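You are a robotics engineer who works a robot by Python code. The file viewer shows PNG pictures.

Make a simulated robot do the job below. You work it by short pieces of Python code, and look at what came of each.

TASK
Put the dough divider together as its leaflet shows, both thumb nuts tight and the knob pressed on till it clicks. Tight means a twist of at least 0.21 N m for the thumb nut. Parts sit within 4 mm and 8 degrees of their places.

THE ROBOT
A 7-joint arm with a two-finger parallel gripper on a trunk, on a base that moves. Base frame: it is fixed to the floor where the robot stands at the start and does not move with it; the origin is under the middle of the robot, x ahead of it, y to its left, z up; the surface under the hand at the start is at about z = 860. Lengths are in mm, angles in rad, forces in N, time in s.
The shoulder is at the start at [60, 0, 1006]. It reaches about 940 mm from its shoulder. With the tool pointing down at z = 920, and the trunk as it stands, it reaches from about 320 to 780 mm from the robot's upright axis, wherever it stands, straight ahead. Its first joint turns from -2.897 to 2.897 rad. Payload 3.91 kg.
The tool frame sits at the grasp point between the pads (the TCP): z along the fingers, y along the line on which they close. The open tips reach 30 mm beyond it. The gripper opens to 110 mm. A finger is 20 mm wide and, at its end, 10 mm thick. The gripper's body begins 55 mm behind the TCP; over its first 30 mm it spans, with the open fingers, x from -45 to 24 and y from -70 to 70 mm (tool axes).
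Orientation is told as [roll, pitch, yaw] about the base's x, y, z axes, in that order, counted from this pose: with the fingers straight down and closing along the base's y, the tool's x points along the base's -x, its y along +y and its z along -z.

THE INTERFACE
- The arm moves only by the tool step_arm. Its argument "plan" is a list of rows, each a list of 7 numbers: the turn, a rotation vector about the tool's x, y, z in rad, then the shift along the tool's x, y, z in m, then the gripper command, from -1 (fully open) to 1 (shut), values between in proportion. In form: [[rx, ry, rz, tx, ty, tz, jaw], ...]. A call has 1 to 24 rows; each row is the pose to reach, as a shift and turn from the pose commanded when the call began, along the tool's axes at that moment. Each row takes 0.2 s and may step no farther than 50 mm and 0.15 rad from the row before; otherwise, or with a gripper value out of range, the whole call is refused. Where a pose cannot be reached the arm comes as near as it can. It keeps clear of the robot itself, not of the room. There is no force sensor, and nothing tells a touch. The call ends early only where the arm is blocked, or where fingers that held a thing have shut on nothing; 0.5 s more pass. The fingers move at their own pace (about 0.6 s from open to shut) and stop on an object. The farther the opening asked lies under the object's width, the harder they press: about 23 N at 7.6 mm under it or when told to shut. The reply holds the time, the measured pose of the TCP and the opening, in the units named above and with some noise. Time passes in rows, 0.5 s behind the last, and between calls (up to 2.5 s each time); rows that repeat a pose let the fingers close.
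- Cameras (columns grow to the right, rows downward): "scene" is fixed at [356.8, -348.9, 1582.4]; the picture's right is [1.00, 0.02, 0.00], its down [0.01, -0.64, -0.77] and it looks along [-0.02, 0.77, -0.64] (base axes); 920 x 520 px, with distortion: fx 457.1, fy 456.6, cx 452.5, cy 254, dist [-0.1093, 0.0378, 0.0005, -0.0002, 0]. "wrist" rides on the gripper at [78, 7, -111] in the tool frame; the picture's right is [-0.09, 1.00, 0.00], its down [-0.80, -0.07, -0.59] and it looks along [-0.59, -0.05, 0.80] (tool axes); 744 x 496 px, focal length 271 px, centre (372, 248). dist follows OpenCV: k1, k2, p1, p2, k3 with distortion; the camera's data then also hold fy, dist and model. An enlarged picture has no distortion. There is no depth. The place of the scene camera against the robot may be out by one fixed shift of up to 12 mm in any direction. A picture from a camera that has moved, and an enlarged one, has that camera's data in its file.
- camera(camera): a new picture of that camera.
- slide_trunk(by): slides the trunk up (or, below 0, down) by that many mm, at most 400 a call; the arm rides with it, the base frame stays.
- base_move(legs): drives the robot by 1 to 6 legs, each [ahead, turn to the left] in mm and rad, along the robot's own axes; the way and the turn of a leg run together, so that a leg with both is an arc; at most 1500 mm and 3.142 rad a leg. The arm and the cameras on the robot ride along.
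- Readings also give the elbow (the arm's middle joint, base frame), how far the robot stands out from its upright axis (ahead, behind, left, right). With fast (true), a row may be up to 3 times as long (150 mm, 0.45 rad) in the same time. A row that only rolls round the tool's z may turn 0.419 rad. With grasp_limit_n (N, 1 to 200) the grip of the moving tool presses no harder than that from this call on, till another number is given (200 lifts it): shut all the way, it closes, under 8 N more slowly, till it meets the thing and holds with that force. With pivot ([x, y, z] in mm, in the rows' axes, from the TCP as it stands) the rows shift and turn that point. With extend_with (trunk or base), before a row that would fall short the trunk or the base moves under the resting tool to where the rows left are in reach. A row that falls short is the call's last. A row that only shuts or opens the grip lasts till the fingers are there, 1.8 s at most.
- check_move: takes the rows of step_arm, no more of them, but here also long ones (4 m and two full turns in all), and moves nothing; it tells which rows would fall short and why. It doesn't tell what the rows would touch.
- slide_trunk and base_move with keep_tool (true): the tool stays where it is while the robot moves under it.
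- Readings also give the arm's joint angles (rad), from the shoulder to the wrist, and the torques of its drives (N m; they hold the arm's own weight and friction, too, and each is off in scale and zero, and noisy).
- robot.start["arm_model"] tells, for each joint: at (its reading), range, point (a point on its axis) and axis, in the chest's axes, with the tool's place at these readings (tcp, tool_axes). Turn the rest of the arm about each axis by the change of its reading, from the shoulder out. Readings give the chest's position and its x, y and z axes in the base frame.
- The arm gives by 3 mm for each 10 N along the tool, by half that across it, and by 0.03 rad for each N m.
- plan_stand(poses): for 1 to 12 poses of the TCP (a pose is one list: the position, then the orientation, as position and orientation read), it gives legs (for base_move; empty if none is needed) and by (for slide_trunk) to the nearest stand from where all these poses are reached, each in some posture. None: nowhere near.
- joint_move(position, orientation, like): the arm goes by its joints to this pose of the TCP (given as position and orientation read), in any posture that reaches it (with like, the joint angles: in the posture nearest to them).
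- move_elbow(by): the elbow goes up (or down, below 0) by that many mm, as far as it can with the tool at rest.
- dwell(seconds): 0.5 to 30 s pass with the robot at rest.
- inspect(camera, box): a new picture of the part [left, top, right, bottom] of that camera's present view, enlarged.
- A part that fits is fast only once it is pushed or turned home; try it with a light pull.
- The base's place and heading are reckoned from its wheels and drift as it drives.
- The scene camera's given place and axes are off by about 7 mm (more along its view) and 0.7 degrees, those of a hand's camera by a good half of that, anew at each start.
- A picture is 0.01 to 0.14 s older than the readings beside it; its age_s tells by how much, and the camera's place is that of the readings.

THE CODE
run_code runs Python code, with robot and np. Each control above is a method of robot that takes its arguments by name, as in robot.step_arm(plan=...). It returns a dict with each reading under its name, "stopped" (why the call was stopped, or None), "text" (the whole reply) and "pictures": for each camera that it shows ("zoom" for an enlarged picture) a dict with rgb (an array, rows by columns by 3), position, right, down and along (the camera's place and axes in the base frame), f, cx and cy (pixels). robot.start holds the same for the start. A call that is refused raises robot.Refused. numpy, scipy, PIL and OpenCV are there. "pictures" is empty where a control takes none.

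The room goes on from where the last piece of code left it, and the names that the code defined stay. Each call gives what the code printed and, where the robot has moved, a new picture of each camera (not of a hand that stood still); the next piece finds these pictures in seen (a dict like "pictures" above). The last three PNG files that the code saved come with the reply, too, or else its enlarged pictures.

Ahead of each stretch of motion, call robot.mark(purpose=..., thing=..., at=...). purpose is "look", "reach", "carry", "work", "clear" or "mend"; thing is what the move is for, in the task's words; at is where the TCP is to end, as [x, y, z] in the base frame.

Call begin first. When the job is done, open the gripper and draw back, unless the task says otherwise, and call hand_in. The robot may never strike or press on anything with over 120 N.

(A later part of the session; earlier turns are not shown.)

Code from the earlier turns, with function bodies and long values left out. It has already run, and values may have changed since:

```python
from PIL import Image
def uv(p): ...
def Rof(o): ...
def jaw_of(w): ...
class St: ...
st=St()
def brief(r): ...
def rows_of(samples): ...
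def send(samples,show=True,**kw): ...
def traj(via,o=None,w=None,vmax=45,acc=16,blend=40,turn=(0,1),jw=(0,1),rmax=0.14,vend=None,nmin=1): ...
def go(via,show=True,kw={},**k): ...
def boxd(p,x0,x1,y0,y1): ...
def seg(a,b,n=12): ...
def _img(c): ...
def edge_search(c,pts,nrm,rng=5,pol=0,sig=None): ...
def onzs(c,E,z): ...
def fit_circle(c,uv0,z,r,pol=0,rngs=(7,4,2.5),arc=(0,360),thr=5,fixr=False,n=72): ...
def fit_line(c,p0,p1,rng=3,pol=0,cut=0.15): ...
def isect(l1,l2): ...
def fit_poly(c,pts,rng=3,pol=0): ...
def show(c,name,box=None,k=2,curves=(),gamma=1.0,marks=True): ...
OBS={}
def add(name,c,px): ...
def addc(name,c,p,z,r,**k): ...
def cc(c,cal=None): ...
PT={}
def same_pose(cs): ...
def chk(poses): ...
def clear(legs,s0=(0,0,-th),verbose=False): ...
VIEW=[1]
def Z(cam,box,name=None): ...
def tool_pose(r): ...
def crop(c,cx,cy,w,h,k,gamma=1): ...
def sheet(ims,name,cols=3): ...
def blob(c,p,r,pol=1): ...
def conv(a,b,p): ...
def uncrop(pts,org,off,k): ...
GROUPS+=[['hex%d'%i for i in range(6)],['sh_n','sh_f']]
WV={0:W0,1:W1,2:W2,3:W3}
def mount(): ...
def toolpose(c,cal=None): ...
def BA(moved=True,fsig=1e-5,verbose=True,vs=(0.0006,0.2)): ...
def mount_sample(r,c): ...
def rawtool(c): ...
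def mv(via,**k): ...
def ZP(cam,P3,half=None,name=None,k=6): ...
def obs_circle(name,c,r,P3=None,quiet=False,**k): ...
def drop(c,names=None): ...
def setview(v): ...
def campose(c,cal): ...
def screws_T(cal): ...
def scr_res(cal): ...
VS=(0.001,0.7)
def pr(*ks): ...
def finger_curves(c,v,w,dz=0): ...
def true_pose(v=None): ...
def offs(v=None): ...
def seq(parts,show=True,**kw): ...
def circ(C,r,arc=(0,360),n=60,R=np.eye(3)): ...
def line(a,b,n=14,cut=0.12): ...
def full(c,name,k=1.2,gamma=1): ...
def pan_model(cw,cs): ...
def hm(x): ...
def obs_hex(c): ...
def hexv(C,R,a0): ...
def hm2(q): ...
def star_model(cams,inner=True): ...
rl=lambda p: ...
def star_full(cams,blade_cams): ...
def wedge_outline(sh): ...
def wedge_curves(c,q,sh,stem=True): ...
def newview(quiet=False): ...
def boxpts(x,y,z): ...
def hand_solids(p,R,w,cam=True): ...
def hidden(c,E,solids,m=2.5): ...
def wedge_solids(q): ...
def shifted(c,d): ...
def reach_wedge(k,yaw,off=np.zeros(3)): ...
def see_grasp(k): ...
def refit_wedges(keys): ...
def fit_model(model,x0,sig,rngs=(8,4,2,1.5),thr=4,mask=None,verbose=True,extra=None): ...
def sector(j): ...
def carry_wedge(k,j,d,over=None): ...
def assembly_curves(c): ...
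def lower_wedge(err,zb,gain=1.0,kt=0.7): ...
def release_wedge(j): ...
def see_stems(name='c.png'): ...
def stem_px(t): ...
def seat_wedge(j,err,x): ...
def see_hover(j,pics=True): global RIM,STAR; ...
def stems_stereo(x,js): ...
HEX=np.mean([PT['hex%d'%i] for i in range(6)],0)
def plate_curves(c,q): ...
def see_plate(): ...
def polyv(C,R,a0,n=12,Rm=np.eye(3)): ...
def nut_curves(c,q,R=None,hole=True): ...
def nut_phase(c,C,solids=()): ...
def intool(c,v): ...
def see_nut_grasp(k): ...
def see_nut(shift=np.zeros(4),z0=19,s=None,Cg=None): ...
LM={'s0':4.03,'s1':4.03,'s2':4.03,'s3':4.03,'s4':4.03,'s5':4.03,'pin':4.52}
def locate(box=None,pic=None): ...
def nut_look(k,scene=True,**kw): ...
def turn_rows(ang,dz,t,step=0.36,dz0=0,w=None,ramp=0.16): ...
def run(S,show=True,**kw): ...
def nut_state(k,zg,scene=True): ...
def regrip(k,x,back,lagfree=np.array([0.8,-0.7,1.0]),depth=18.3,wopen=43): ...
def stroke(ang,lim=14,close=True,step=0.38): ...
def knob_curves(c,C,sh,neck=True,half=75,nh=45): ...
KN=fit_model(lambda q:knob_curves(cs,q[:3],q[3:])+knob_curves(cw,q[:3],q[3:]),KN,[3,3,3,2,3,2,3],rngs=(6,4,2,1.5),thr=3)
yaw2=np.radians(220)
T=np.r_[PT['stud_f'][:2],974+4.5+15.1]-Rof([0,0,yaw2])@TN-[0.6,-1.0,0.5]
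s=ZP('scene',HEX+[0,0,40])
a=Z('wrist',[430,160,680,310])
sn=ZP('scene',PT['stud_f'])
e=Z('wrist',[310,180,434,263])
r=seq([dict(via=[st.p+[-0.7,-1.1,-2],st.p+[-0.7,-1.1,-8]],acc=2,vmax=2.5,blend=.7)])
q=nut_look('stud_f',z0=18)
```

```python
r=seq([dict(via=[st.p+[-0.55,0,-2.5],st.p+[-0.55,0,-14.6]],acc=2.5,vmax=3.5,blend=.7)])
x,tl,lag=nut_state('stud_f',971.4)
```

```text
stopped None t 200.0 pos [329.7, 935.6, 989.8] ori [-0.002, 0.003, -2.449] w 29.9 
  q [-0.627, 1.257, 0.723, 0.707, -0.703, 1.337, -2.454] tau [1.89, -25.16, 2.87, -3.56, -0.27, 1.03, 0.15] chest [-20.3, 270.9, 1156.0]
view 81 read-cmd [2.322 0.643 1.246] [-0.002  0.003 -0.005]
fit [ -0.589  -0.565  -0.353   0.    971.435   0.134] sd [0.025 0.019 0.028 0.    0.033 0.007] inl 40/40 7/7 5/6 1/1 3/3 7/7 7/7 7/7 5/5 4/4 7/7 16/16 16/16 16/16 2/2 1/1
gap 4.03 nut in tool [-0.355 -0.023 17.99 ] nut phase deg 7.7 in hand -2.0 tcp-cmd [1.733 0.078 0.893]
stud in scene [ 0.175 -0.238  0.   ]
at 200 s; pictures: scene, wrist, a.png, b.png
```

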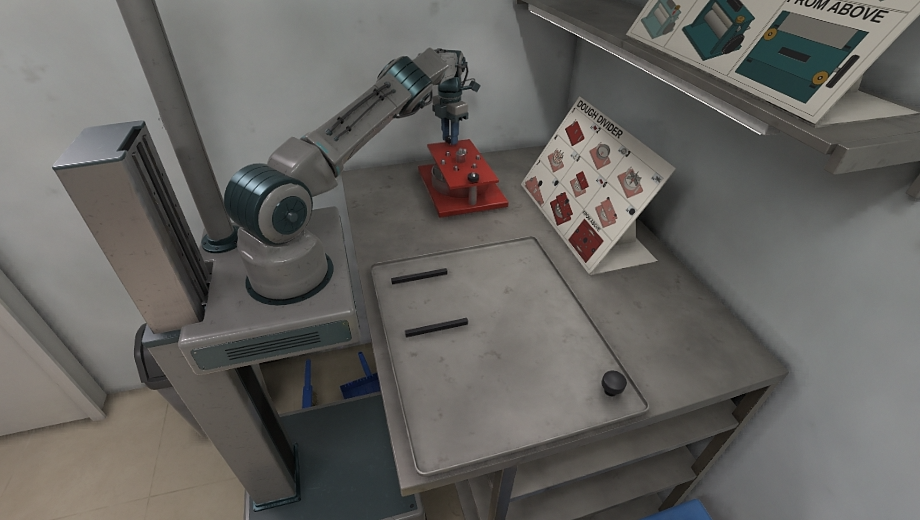

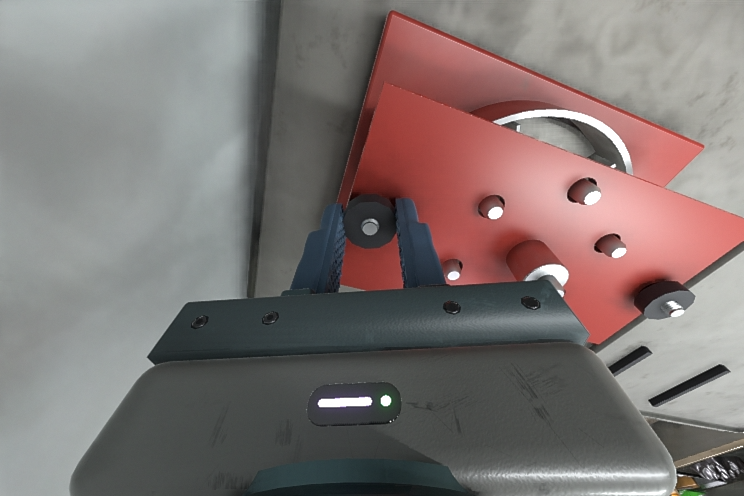

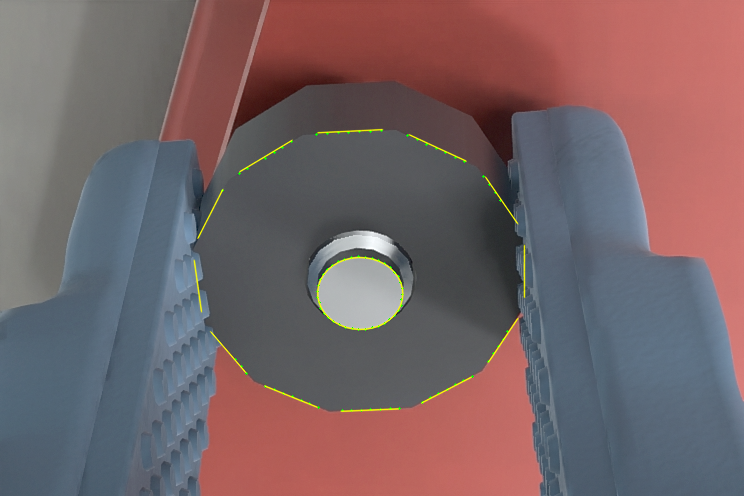

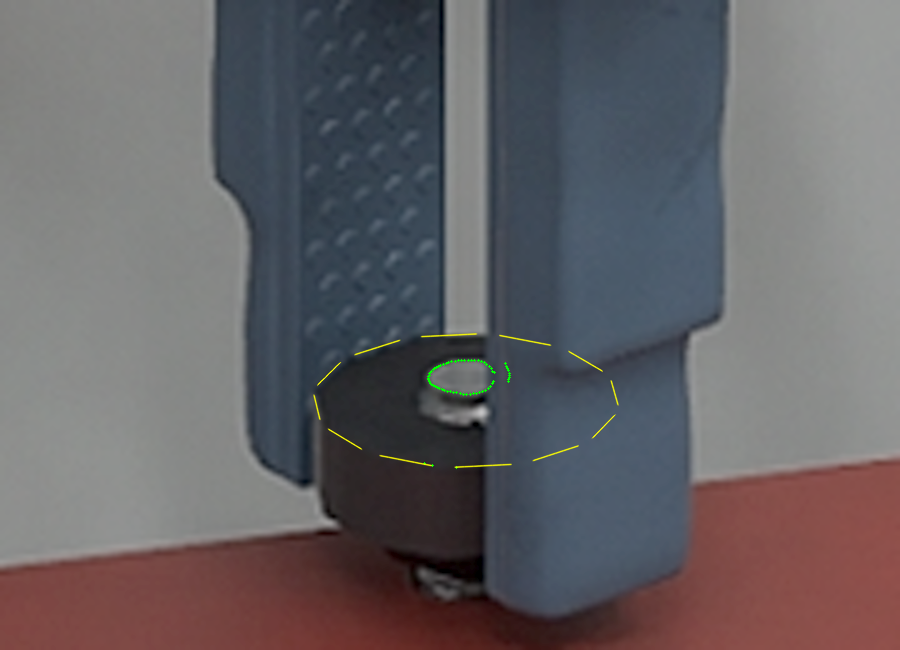

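```python
robot.mark(purpose='work',thing='thumb nut',at=rl([*PT['stud_f'][:2],985]))
LF=np.array([1.4,0.1,-0.5])
r=run(turn_rows(4.19,-1.0,tl[:2],dz0=0.5,step=.38,ramp=.2))
x,tl,lag=nut_state('stud_f',x[4]-1.0)
if not r['stopped'] and abs(x[4]-970.43)<0.35:
    r=regrip('stud_f',x,np.radians(220)-st.o[2],lagfree=LF)
    x,tl,lag=nut_state('stud_f',x[4])
print(np.degrees(st.o[2]))
```

```text
stopped None t 203.0 pos [328.0, 937.5, 989.3] ori [-0.001, -0.002, -0.348] w 28.9 
  q [-0.822, 1.182, 0.087, 0.702, -0.087, 1.26, 1.527] tau [1.14, -25.97, 0.16, -6.06, -0.05, 0.36, 0.09] chest [-21.3, 271.8, 1155.0]
view 82 read-cmd [0.343 0.618 0.54 ] [-0.001 -0.002  0.002]
fit [  0.853  -0.435  -0.639   0.001 970.395   0.077] sd [0.034 0.026 0.036 0.    0.035 0.008] inl 40/40 6/6 1/2 0/7 0/7 0/7 3/3 3/3 7/7 7/7 7/7 16/16 16/16
gap 3.0 nut in tool [-0.858  0.13  17.54 ] nut phase deg 4.4 in hand -5.6 tcp-cmd [ 1.196  0.183 -0.099]
stud in scene [-0.305 -0.041  0.   ]
stopped None t 206.3 pos [328.6, 935.7, 989.0] ori [0.0, -0.003, -2.538] w 43.1 
  q [-0.635, 1.248, 0.686, 0.709, -0.667, 1.332, -2.374] tau [0.2, -26.19, 3.91, -4.72, 0.1, -0.11, 0.07] chest [-20.6, 270.9, 1155.5]
view 83 read-cmd [1.45  0.033 0.251] [-0.    -0.002  0.002]
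fit [ -0.092  -0.965  -0.81    0.001 970.412   0.054] sd [0.024 0.018 0.028 0.    0.03  0.005] inl 40/40 6/7 4/6 6/7 5/7 6/7 7/7 7/7 7/7 6/7 5/7 4/7 5/7 16/16 16/16 9/16 3/3 7/7 4/4
gap 3.01 nut in tool [ 0.657 -0.824 18.223] nut phase deg 3.1 in hand -1.4 tcp-cmd [ 1.358 -0.933 -0.559]
stud in scene [ 0.117 -0.24   0.   ]
214.41622644558242
at 206 s; pictures: scene, wrist, a.png, b.png
```

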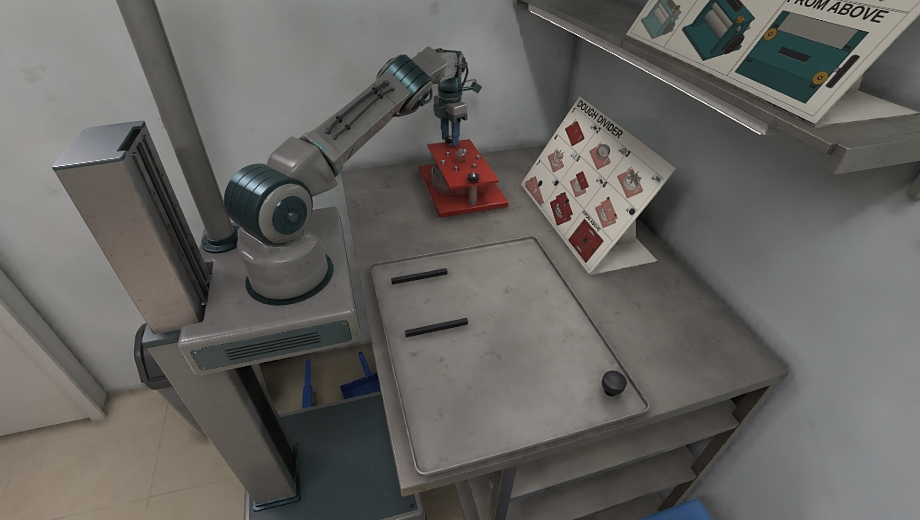

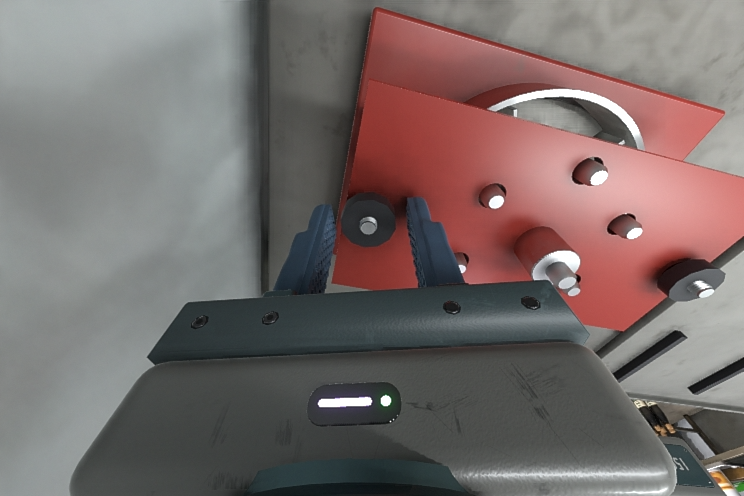

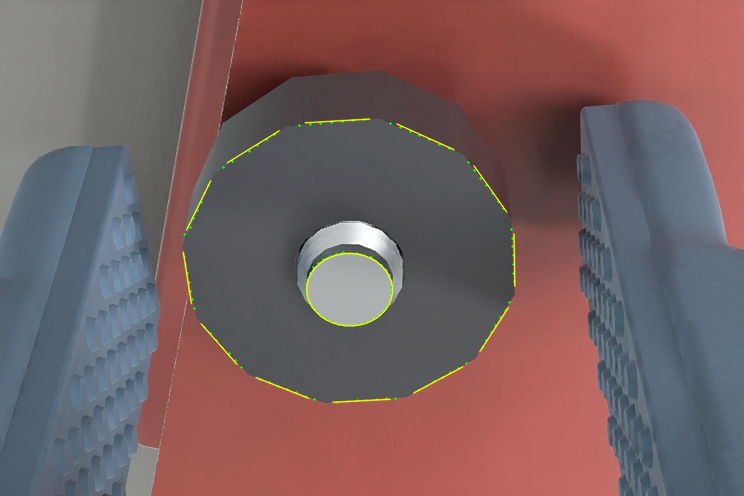

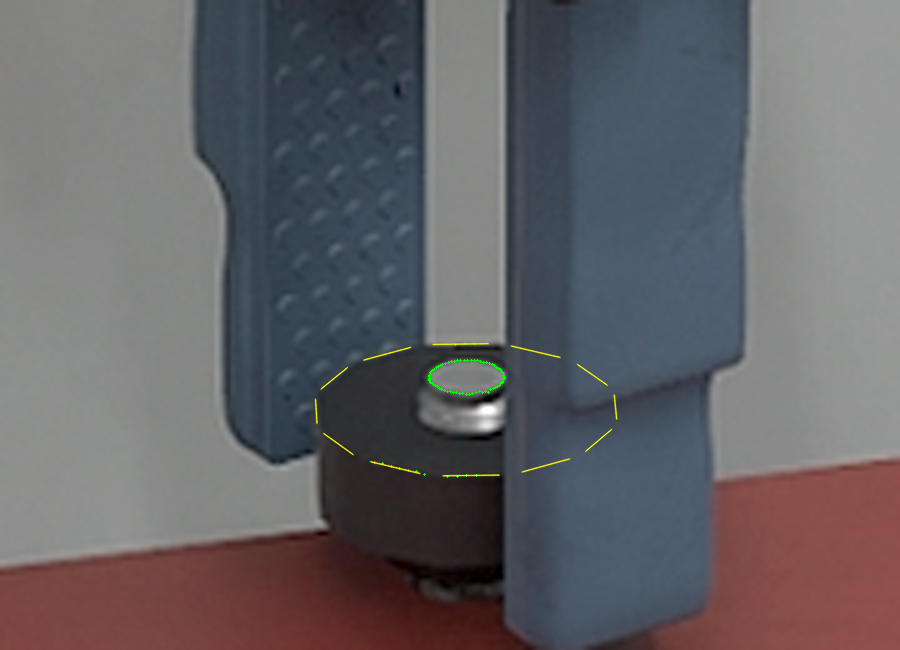

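```python
def stroke2(ang,tl,close=True,lim=200):
    sv=st.p.copy()
    if close: st.p=st.p+Rof(st.o)@[0,0.7*tl[1],0]
    S=([(st.p.copy(),st.o.copy(),0)] if close else [])+turn_rows(ang,-1.5*ang/(2*np.pi),[tl[0],0],step=.38,ramp=.2,w=0)
    st.p=sv
    return run(S,grasp_limit_n=lim)
LF=np.array([1.3,-0.6,-0.5])
for i in range(3):
    ang=st.o[2]+np.radians(20);ze=x[4]-1.5*ang/(2*np.pi)
    r=stroke2(ang,tl)
    x,tl,lag=nut_state('stud_f',ze)
    if r['stopped'] or abs(x[4]-ze)>0.35 or r['joint torques'][6]>0.27: print('check');break
    r=regrip('stud_f',x,np.radians(218)-st.o[2],lagfree=LF)
    x,tl,lag=nut_state('stud_f',x[4])
    if r['stopped']: break
print(np.degrees(st.o[2]),x[4])
```

```text
stopped None t 209.7 pos [329.4, 936.6, 988.5] ori [-0.002, 0.002, -0.348] w 29.1 
  q [-0.806, 1.189, 0.126, 0.696, -0.122, 1.265, 1.538] tau [1.17, -26.25, 0.36, -5.71, -0.05, 0.66, 0.1] chest [-20.7, 271.3, 1156.0]
view 84 read-cmd [-0.033 -0.385  0.407] [-0.003  0.002  0.   ]
fit [  0.31   -0.394  -0.537   0.005 969.503   0.273] sd [0.033 0.025 0.036 0.    0.036 0.008] inl 40/40 2/2 5/5 5/7 5/7 5/7 6/6 7/7 7/7 7/7 16/16 16/16
gap 2.1 nut in tool [-0.213  0.387 18.584] nut phase deg 15.7 in hand 5.7 tcp-cmd [ 0.277 -0.779 -0.13 ]
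stud in scene [ 0.217 -2.093  0.   ]
stopped None t 213.0 pos [329.8, 934.6, 988.3] ori [0.001, -0.003, -2.346] w 43.0 
  q [-0.625, 1.262, 0.731, 0.703, -0.714, 1.346, -2.555] tau [0.72, -26.77, 4.11, -4.63, 0.08, -0.04, 0.11] chest [-20.7, 271.1, 1155.5]
view 85 read-cmd [ 1.997 -1.499 -0.411] [ 0.002 -0.003 -0.002]
fit [  0.529  -0.094  -0.005   0.001 969.451   0.281] sd [0.023 0.016 0.022 0.    0.025 0.005] inl 40/40 7/7 7/7 6/7 7/7 7/7 7/7 7/7 7/7 7/7 7/7 7/7 7/7 16/16 16/16 16/16 7/7 5/5 3/3 7/7 7/7
gap 2.05 nut in tool [-0.099 -1.606 18.433] nut phase deg 16.1 in hand 0.5 tcp-cmd [ 2.527 -1.593 -0.416]
stud in scene [ 0.054 -0.274  0.   ]
stopped None t 216.3 pos [330.7, 936.5, 987.4] ori [-0.001, -0.003, -0.349] w 30.8 
  q [-0.817, 1.185, 0.098, 0.703, -0.098, 1.257, 1.531] tau [-1.05, -28.01, 2.11, -7.68, 0.58, 0.16, 0.1] chest [-20.4, 271.0, 1155.1]
view 86 read-cmd [ 3.074 -1.042  0.18 ] [ 0.001 -0.002 -0.001]
fit [ -0.107  -0.403  -0.929  -0.001 968.42    0.187] sd [0.034 0.025 0.035 0.    0.036 0.008] inl 40/40 5/5 5/5 7/7 4/7 2/7 3/3 7/7 7/7 7/7 16/16 16/16
gap 1.02 nut in tool [ 0.734 -0.159 18.108] nut phase deg 10.7 in hand 0.8 tcp-cmd [ 2.967 -1.446 -0.749]
stud in scene [ 0.35  -1.451  0.   ]
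stopped None t 219.6 pos [329.5, 935.7, 987.5] ori [0.0, -0.004, -2.427] w 43.3 
  q [-0.634, 1.258, 0.702, 0.7, -0.682, 1.337, -2.484] tau [0.44, -26.63, 4.18, -4.88, 0.06, -0.01, 0.12] chest [-20.6, 270.8, 1155.5]
view 87 read-cmd [ 1.286 -0.166  0.348] [-0.    -0.004  0.003]
fit [  0.804  -1.028  -0.529  -0.001 968.434   0.183] sd [0.023 0.016 0.022 0.    0.028 0.005] inl 39/40 7/7 7/7 7/7 6/7 7/7 7/7 7/7 7/7 7/7 7/7 7/7 7/7 16/16 16/16 16/16 2/2 7/7 6/6
gap 1.03 nut in tool [-0.143 -0.963 18.606] nut phase deg 10.5 in hand -0.4 tcp-cmd [ 2.09  -1.194 -0.181]
stud in scene [ 0.004 -0.136  0.   ]
stopped None t 223.1 pos [329.2, 935.8, 985.7] ori [0.0, -0.004, -0.354] w 29.9 
  q [-0.806, 1.189, 0.134, 0.698, -0.134, 1.26, 1.55] tau [0.34, -26.72, 1.17, -6.54, 0.12, -0.38, 0.08] chest [-20.4, 270.7, 1156.6]
view 88 read-cmd [ 1.87  -0.752  0.434] [ 0.    -0.004 -0.005]
fit [ -0.121  -0.23   -0.193   0.001 967.44    0.146] sd [0.033 0.025 0.035 0.    0.035 0.007] inl 40/40 5/5 4/4 7/7 7/7 4/7 0/2 3/3 7/7 7/7 7/7 16/16 16/16 1/1
gap 0.04 nut in tool [-0.174 -0.001 19.018] nut phase deg 8.4 in hand -1.4 tcp-cmd [ 1.749 -0.982  0.241]
stud in scene [ 0.945 -2.181  0.   ]
stopped None t 226.4 pos [330.0, 936.5, 984.7] ori [0.002, 0.0, -2.472] w 42.5 
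  q [-0.635, 1.257, 0.691, 0.702, -0.675, 1.332, -2.442] tau [0.14, -26.93, 4.02, -5.21, 0.07, 0.07, 0.11] chest [-20.4, 270.9, 1156.6]
view 89 read-cmd [ 2.575 -0.282 -0.91 ] [ 0.002  0.    -0.   ]
fit [ -0.574  -1.101   0.571   0.001 967.416   0.15 ] sd [0.023 0.016 0.022 0.    0.029 0.006] inl 39/40 7/7 5/5 6/7 7/7 7/7 7/7 7/7 7/7 7/7 7/7 7/7 7/7 16/16 16/16 16/16 1/1 7/7 6/6
gap 0.02 nut in tool [-0.068 -1.079 18.484] nut phase deg 8.6 in hand 0.2 tcp-cmd [ 2.001 -1.383 -0.339]
stud in scene [ 0.009 -0.235  0.   ]
218.35961000187834 967.4156744566549
at 226 s; pictures: scene, wrist, a.png, b.png
```

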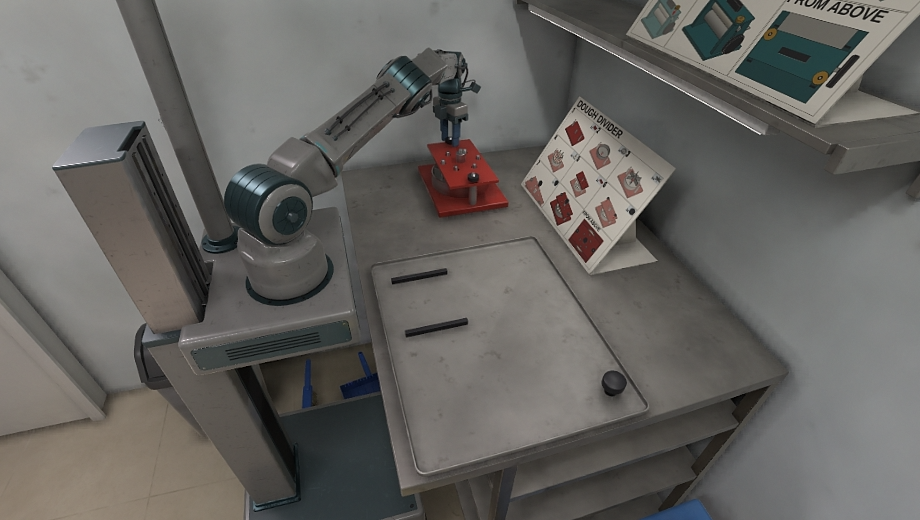

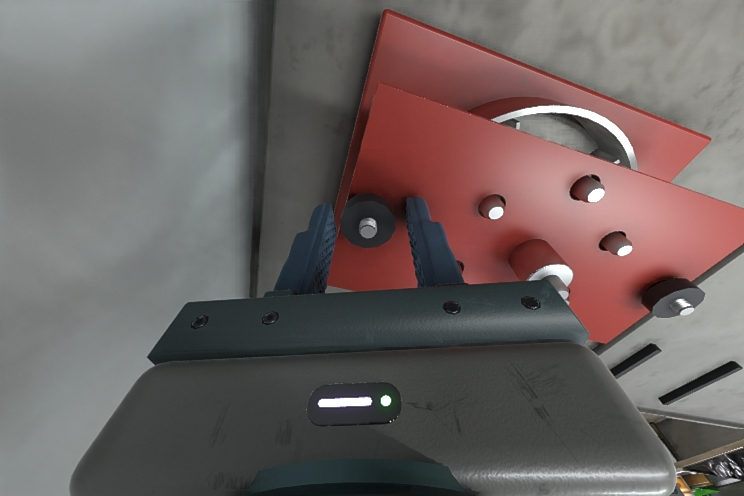

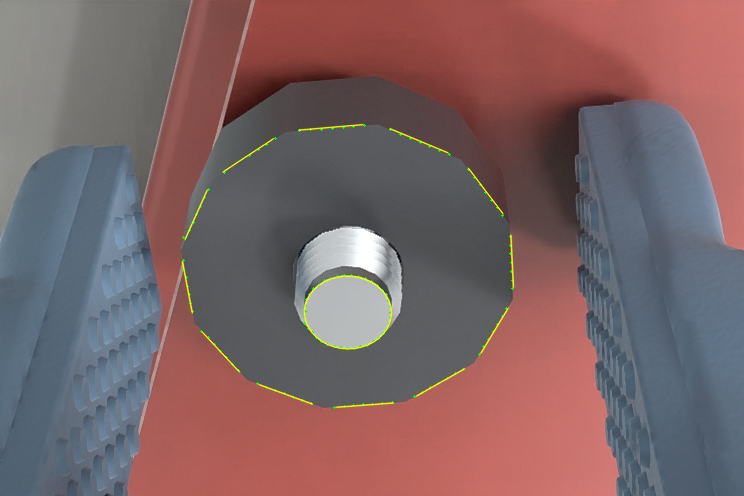

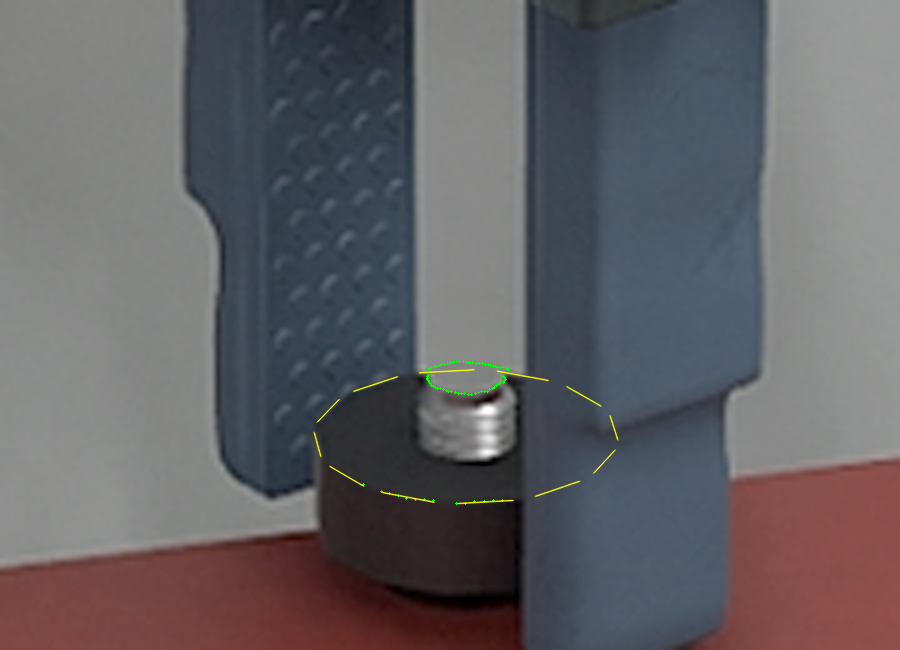

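```python
for i,ang in enumerate((2.3,0.2,0.15,0.15)):
    r=stroke2(ang,tl,close=(i==0))
    x,tl,lag=nut_state('stud_f',966.9)
    if r['stopped'] or r['joint torques'][6]>0.43: break
```

```text
stopped None t 228.8 pos [328.3, 936.4, 986.9] ori [-0.001, -0.001, 1.514] w 29.0 
  q [-0.723, 1.208, 0.389, 0.702, -0.379, 1.278, -0.234] tau [0.4, -26.19, 2.06, -5.63, -0.04, -0.52, 0.19] chest [-20.4, 270.7, 1156.7]
view 90 read-cmd [ 1.096 -1.138  0.427] [-0.    -0.002  0.002]
fit [  1.232  -0.258  -0.538   0.007 966.935   0.064] sd [0.016 0.016 0.026 0.    0.024 0.007] inl 37/40 6/6 7/7 7/7 7/7 2/2 5/5 7/7 7/7 7/7 16/16 16/16 16/16 3/3 4/4 6/6 1/1 7/7 7/7 7/7 1/1
gap -0.46 nut in tool [-0.247  0.525 18.645] nut phase deg 3.7 in hand 6.9 tcp-cmd [ 2.328 -1.396 -0.111]
stud in scene [ 0.053 -0.213  0.   ]
stopped None t 229.4 pos [328.3, 936.4, 986.8] ori [-0.002, -0.003, 1.324] w 29.0 
  q [-0.733, 1.199, 0.358, 0.712, -0.349, 1.267, -0.052] tau [-0.44, -25.22, 2.49, -4.46, 0.61, 0.83, 0.45] chest [-20.0, 271.1, 1156.8]
view 91 read-cmd [ 1.139 -1.14   0.317] [-0.002 -0.002  0.012]
fit [  1.474  -0.416  -0.507   0.011 966.894   0.404] sd [0.019 0.019 0.029 0.    0.026 0.007] inl 37/40 7/7 7/7 7/7 5/5 7/7 7/7 7/7 7/7 16/16 16/16 16/16 5/5 3/3 3/3 7/7 7/7 1/1
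gap -0.51 nut in tool [-0.233  0.87  18.557] nut phase deg 23.2 in hand 7.3 tcp-cmd [ 2.613 -1.555 -0.191]
stud in scene [ 0.042 -0.217  0.   ]
at 229 s; pictures: scene, wrist, a.png, b.png
```

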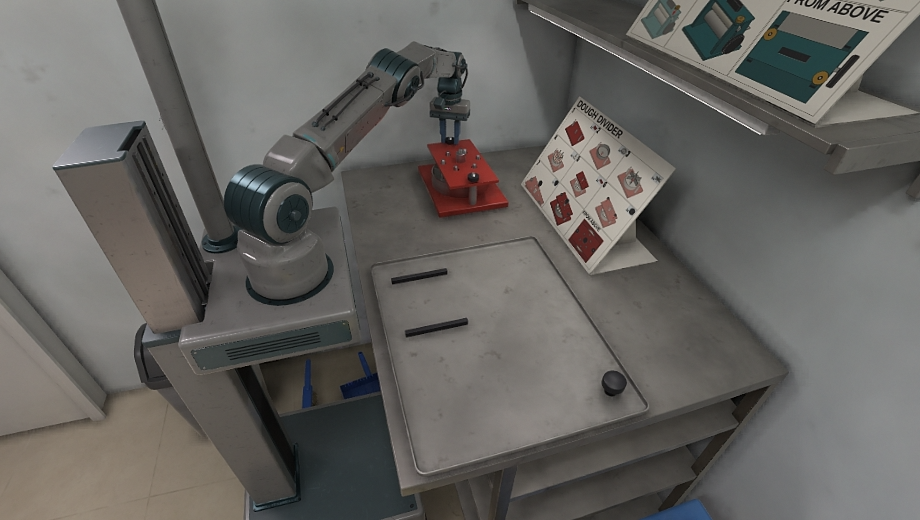

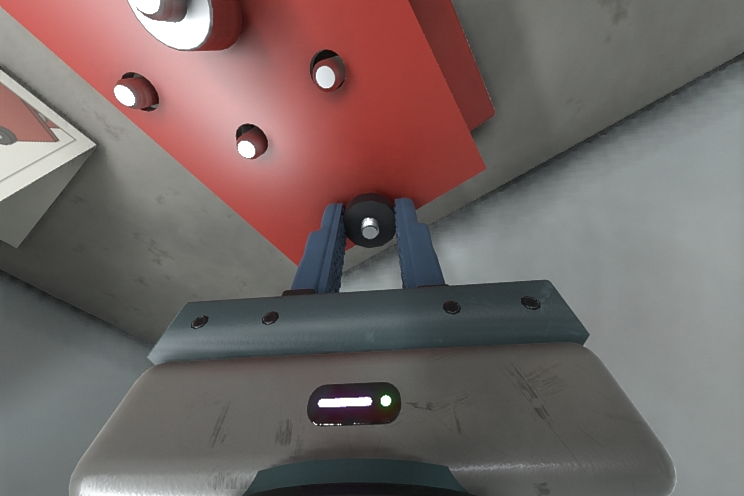

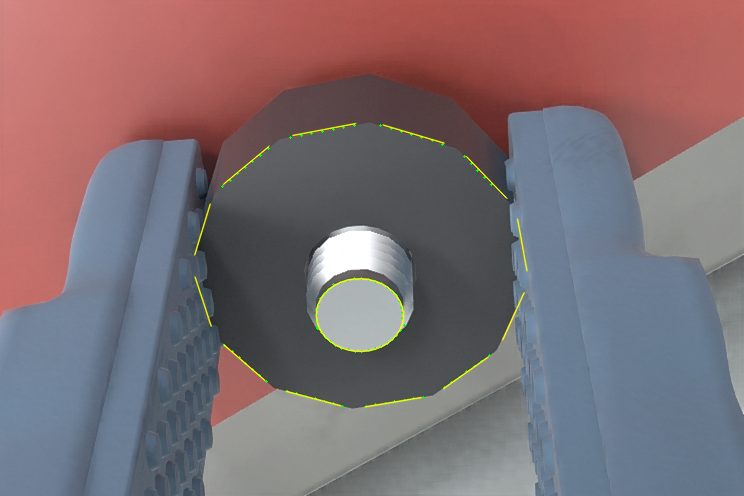

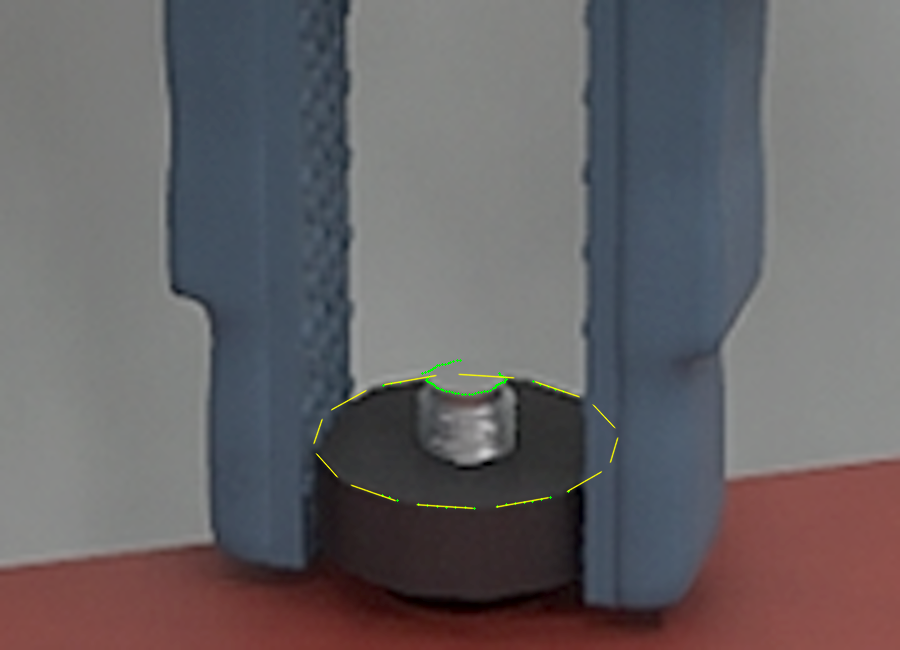

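```python
r=stroke2(0.1,tl,close=False)
x,tl,lag=nut_state('stud_f',966.9);N2=x.copy()
```

```text
stopped None t 230.1 pos [328.2, 936.1, 986.8] ori [-0.003, -0.002, 1.221] w 29.0 
  q [-0.737, 1.197, 0.34, 0.714, -0.333, 1.264, 0.045] tau [0.03, -25.26, 2.05, -5.06, 0.5, 0.62, 0.53] chest [-20.1, 270.9, 1156.8]
view 92 read-cmd [ 1.204 -1.62   1.079] [-0.002 -0.002  0.009]
fit [  0.701   0.069  -1.259   0.002 966.888   0.328] sd [0.017 0.016 0.025 0.    0.029 0.006] inl 39/40 7/7 7/7 7/7 2/2 5/5 5/7 5/7 5/7 6/6 16/16 16/16 16/16 13/13 1/1 1/1 1/1 7/7 7/7
gap -0.51 nut in tool [-0.384  0.2   18.553] nut phase deg 18.8 in hand 8.9 tcp-cmd [ 1.904 -1.551 -0.18 ]
stud in scene [-0.032 -0.22   0.   ]
at 230 s; pictures: scene, wrist, a.png, b.png
```

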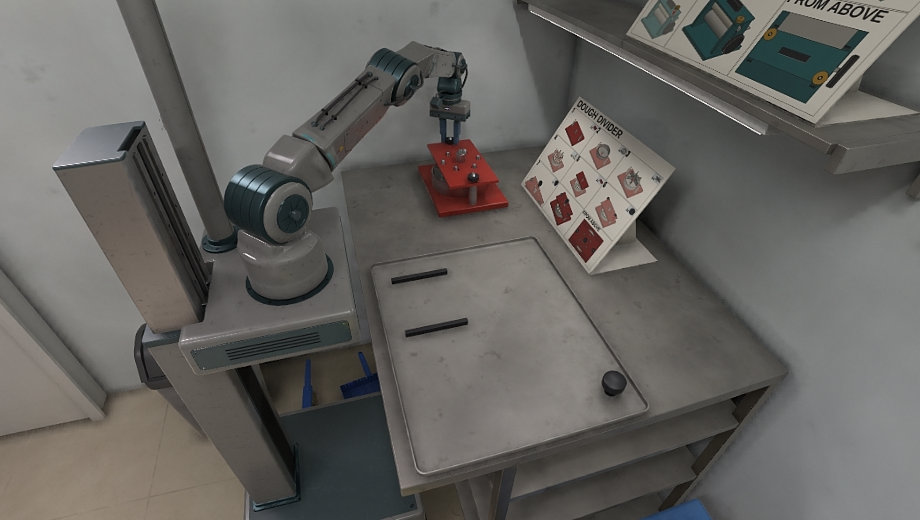

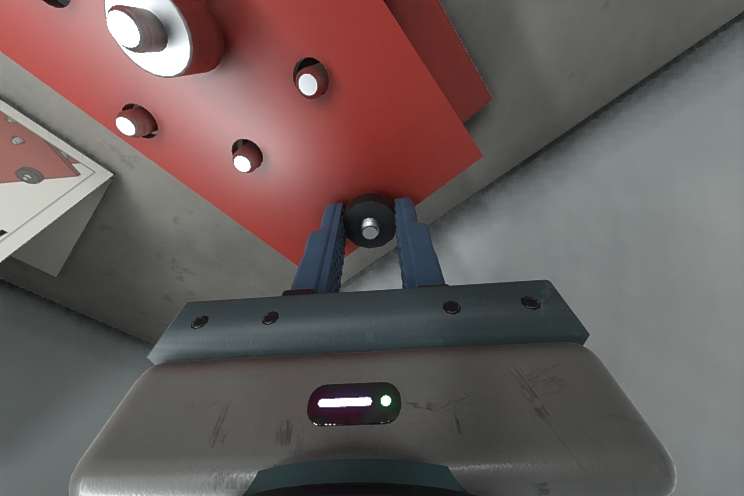

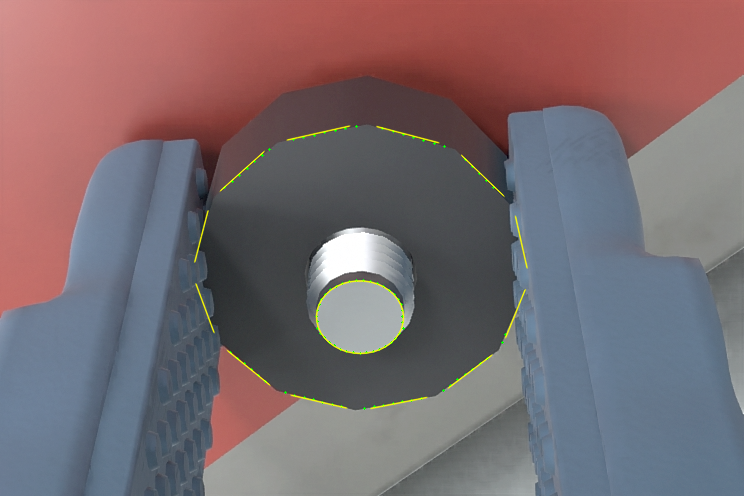

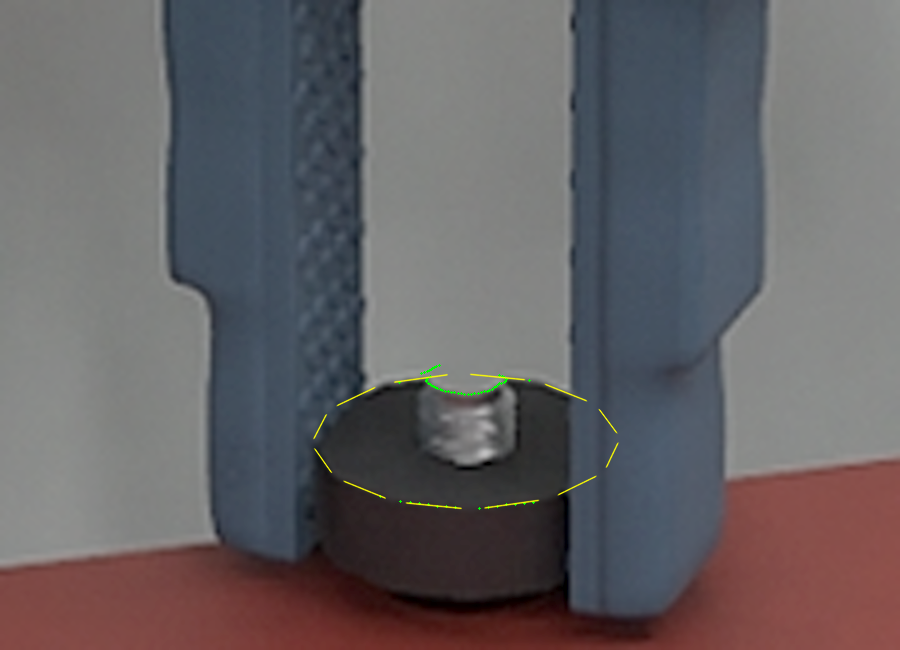

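```python
robot.mark(purpose='clear',thing='thumb nut',at=rl(st.p+[0,0,40]))
r=seq([dict(w=45),dict(via=[st.p+[0,0,40]],acc=12)],show=False)
s=ZP('scene',PT['stud_f']);cs=cc(s);print('nut 2 after release',fit_model(lambda q:nut_curves(cs,np.r_[PT['stud_f'][:2],q,0,0],hole=False),N2[4:6],[1,.1],rngs=(2,1.5),thr=2.5),N2[4:6])
G=np.r_[KN[:2],908]-[1.6,-1.8,-0.7]
robot.mark(purpose='reach',thing='knob',at=rl(G))
e=(G-st.p)[:2];e/=np.linalg.norm(e)
r=mv([[*(st.p[:2]+35*e),1042],[*(st.p[:2]+260*e),1038],[G[0],G[1],965],G],o=np.radians(76),w=56,blend=[18,80,26],vend=11,vmax=48,acc=18,jw=(.3,.8))
W=newview();p,R=toolpose(W);e=Z('wrist',[300,175,444,271]);ce=cc(e)
q=fit_model(lambda q:knob_curves(ce,q,KN[3:],neck=False),KN[:3],[3,3,1],rngs=(10,6,3,1.5));print('knob-tcp',q-p,R.T@(q-p));full(e,'a.png',k=1,gamma=.7)
```

```text
fit [966.72   0.3 ] sd [0.027 0.018] inl 7/7 4/7 4/7 7/7 7/7 2/7 7/7 7/7 7/7 7/7 2/7 7/7
nut 2 after release [966.72   0.3 ] [966.888   0.328]
stopped None t 236.7 pos [636.5, 129.5, 909.1] ori [0.002, 0.001, 1.325] w 54.8 
  q [0.757, 1.035, 0.344, 1.328, -0.4, 0.846, -1.33] tau [0.54, -23.53, 2.54, -5.22, -0.07, 0.07, 0.07] chest [-20.3, 270.5, 1157.0]
view 94 read-cmd [ 0.864 -0.556  0.272] [ 0.001  0.002 -0.002]
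fit [637.438 128.668 897.156] sd [0.023 0.038 0.06 ] inl 40/40 30/40
knob-tcp [  0.742  -0.825 -11.816] [ 0.6   -0.93  11.816]
at 237 s; pictures: scene, wrist, a.png
```

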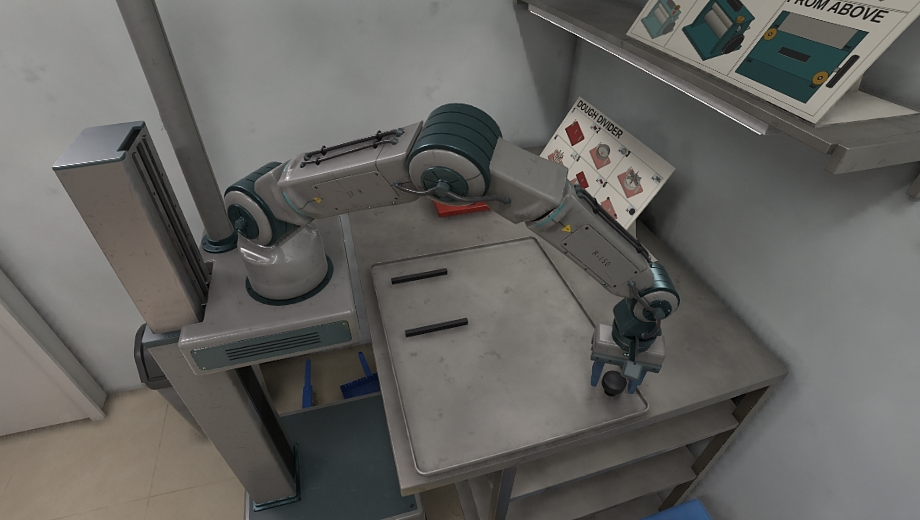

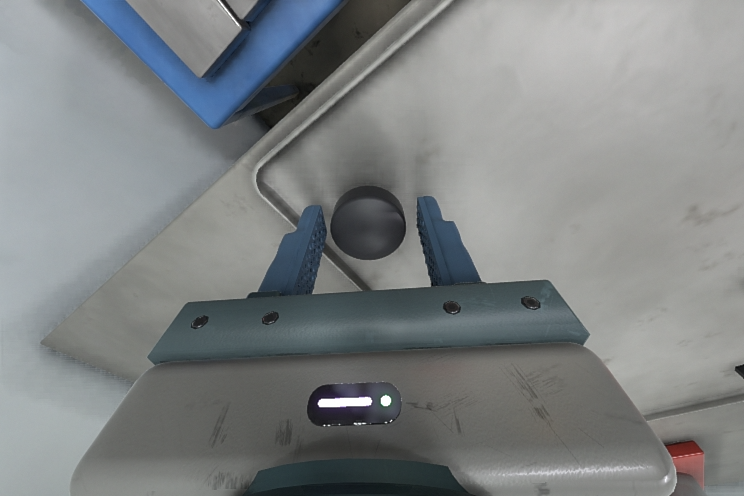

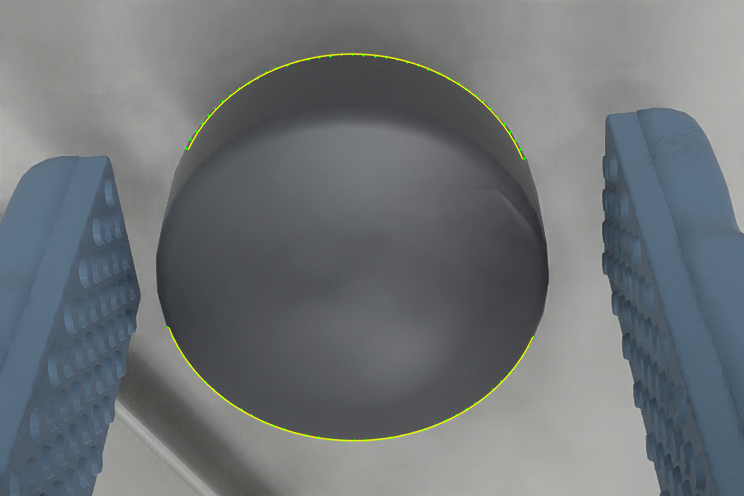

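```python
import inspect as _i
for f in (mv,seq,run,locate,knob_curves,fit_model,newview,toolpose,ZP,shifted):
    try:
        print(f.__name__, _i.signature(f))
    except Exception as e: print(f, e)
print(st.p,st.o,st.w)
print(list(LM.keys()))
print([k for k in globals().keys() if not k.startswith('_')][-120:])
W=robot.camera(camera='wrist'); S=robot.camera(camera='scene')
Image.fromarray(W['pictures']['wrist']['rgb']).save('w.png'); Image.fromarray(S['pictures']['scene']['rgb']).save('s.png')
print(W['text'])
```

```text
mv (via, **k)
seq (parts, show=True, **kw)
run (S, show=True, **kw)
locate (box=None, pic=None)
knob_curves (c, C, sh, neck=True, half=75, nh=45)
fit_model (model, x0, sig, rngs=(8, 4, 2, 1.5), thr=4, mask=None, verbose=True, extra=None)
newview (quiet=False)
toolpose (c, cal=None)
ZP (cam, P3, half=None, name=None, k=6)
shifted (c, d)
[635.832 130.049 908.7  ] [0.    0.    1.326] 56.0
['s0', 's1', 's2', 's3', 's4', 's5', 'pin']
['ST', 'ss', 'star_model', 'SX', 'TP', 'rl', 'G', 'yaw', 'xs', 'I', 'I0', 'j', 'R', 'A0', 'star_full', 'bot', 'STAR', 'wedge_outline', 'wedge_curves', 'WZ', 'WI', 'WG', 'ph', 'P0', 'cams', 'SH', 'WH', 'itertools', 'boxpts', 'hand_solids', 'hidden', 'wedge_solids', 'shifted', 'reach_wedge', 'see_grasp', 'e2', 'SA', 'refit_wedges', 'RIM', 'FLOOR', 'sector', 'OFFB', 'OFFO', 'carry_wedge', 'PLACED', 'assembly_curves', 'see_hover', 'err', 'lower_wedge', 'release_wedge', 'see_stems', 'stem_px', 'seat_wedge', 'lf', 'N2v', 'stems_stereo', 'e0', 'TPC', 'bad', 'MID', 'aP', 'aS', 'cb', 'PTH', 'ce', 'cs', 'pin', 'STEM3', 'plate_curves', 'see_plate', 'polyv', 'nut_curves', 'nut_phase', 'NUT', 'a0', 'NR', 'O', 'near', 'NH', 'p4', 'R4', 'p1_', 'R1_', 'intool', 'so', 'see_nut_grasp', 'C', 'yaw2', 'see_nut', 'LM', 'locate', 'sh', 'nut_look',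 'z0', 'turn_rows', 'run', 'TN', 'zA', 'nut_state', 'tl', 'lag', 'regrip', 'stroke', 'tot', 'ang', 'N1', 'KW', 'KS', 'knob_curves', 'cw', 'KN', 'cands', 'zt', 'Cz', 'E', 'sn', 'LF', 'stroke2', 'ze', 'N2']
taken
at 237 s; pictures: w.png, s.png
```

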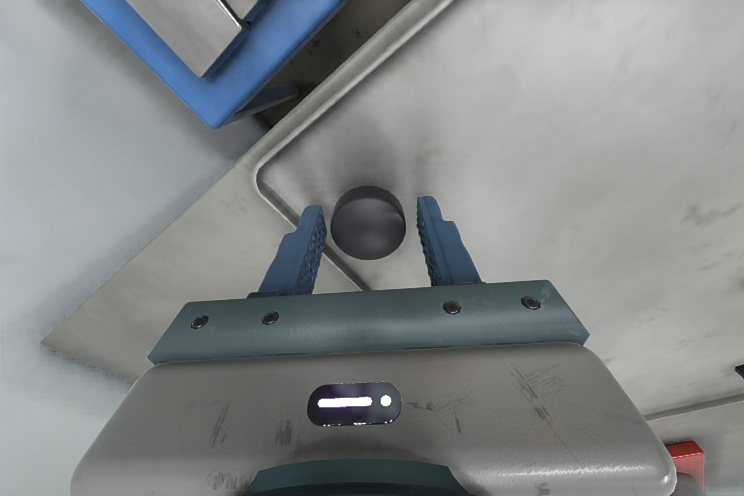

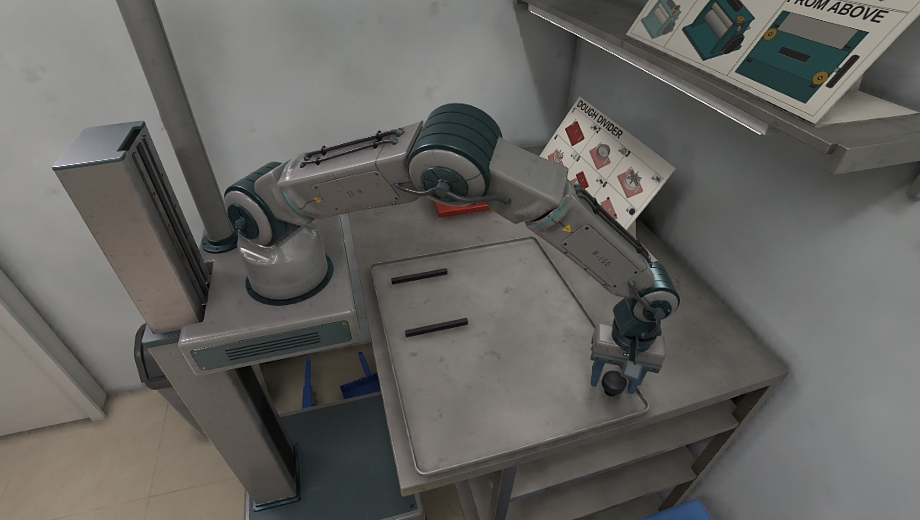

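```python
r=seq([dict(w=0)])
print(r['text'] if isinstance(r,dict) else r)
newview()
p,R=toolpose(W); print(p,R)
a=ZP('wrist',KN[:3]-[0,0,10],name='a.png'); b=ZP('scene',KN[:3]-[0,0,10],name='b.png')
```

```text
stopped None t 237.6 pos [636.8, 129.2, 909.1] ori [0.003, 0.001, 1.325] w 40.1 
  q [0.757, 1.037, 0.344, 1.326, -0.4, 0.848, -1.332] tau [0.79, -24.4, 2.77, -4.91, -0.02, -0.01, 0.1] chest [-20.2, 270.4, 1157.0]
time_s: 237.6
position: [636.8, 129.2, 909.1]
orientation: [0.003, 0.001, 1.325]
width: 40.1
joint angles: [0.757, 1.037, 0.344, 1.326, -0.4, 0.848, -1.332]
joint torques: [0.79, -24.4, 2.77, -4.91, -0.02, -0.01, 0.1]
elbow: [353.5, 147.9, 1320.3]
joints allow a turn about the tool's z of: [5.236, -1.92]
trunk travel left (down, up): [-601.0, 9.0]
robot x, y, heading: [-18.5, 271.0, 0.299]
stands out: [648.0, 254.0, 267.0, 417.0]
chest position: [-20.2, 270.4, 1157.0]
chest axes: [[0.9561, 0.293, -0.0001], [-0.293, 0.9561, 0.0001], [0.0001, 0.0, 1.0]]
view 95 read-cmd [ 1.172 -0.842  0.265] [ 0.002  0.002 -0.002]
Traceback (most recent call last):
  File "code97", line 4, in <module>
    p,R=toolpose(W); print(p,R)
        ~~~~~~~~^^^
  File "code26", line 28, in toolpose
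    cal=cal or CAL;p,R=campose(c,{**cal,'w':np.zeros(6)});Rt=R@MR.T;return p-Rt@MT,Rt
                       ~~~~~~~^^^^^^^^^^^^^^^^^^^^^^^^^^^
  File "code29", line 11, in campose
    if c['kind']=='wrist' and c.get('view') in VP:
       ~^^^^^^^^
KeyError: 'kind'
at 238 s; pictures: scene, wrist
```

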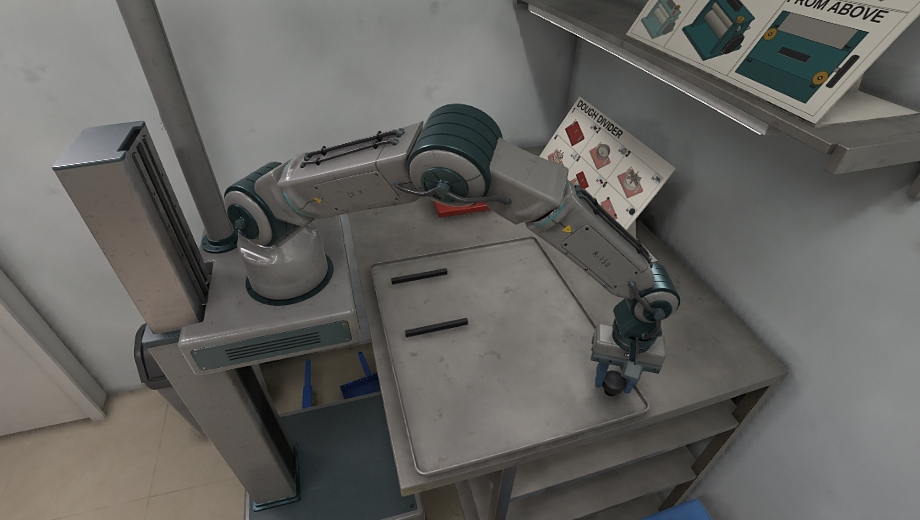

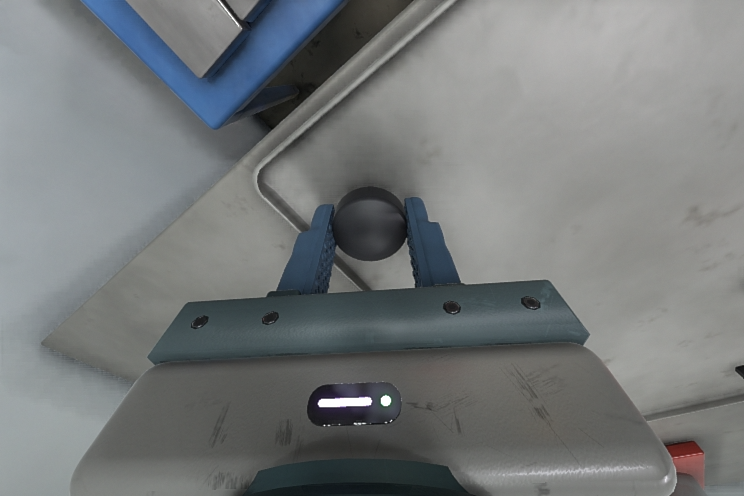

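```python
import linecache
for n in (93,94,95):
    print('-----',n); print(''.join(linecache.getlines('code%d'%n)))
def see_knob(sh=np.zeros(4),scene=True,Cg=None,tag=''):
    W=WV[VIEW[0]];p,R=toolpose(W);p=p+sh[:3]
    e=Z('wrist',[300,172,440,266]);ce=shifted(cc(e),sh);w=max(st.w,40.1)
    sol=hand_solids(p,R,w,False);sol2=hand_solids(p,R,w,True)
    Cg=p+R@np.array([.5,0,11.8]) if Cg is None else Cg
    s=ZP('scene',Cg-[0,0,20]);cs=cc(s)
    def m(q): return [it+(lambda x:sol,) for it in knob_curves(ce,q,KN[3:],neck=False)]+([it+(lambda x:sol2,) for it in knob_curves(cs,q,KN[3:])] if scene else [])
    q=fit_model(m,Cg,[2,2,1 if scene else .3],rngs=(6,3,2,1.5),thr=2.5)
    print('knob top',q,'in tool',R.T@(q-p),'tcp-cmd',p-st.p,'tool z',R[:,2])
    full(e,'a.png',gamma=.6);Image.fromarray(crop(s,460,260,300,220,4,.6)).save('b.png')
    return q,p,R,e,s
q,p,R,e,s=see_knob()
print(LF)
```

```text
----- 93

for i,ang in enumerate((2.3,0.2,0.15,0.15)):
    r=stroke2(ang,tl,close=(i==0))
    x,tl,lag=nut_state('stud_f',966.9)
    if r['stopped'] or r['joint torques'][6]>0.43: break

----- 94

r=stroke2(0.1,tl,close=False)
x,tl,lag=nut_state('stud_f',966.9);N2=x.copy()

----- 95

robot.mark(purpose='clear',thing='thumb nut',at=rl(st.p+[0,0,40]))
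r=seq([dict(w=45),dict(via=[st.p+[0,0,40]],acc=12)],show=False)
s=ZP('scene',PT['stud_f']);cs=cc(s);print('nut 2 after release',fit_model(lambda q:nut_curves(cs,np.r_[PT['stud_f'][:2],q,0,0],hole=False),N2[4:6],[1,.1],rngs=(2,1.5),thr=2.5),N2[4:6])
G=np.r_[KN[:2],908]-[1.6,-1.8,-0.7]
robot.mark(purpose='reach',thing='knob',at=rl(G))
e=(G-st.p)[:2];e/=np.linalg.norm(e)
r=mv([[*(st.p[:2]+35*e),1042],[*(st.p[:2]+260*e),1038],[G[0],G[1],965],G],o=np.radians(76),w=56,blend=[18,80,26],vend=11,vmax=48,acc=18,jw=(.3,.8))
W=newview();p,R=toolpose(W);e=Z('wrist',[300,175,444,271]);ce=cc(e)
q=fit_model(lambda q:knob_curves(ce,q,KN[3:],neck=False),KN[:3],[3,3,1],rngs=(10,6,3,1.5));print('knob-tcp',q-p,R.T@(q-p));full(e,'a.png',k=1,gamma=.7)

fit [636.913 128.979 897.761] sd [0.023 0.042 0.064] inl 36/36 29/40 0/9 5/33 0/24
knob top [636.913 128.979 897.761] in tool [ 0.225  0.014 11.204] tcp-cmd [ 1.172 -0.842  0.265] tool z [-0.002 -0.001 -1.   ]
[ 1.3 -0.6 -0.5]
at 238 s; pictures: a.png, b.png
```

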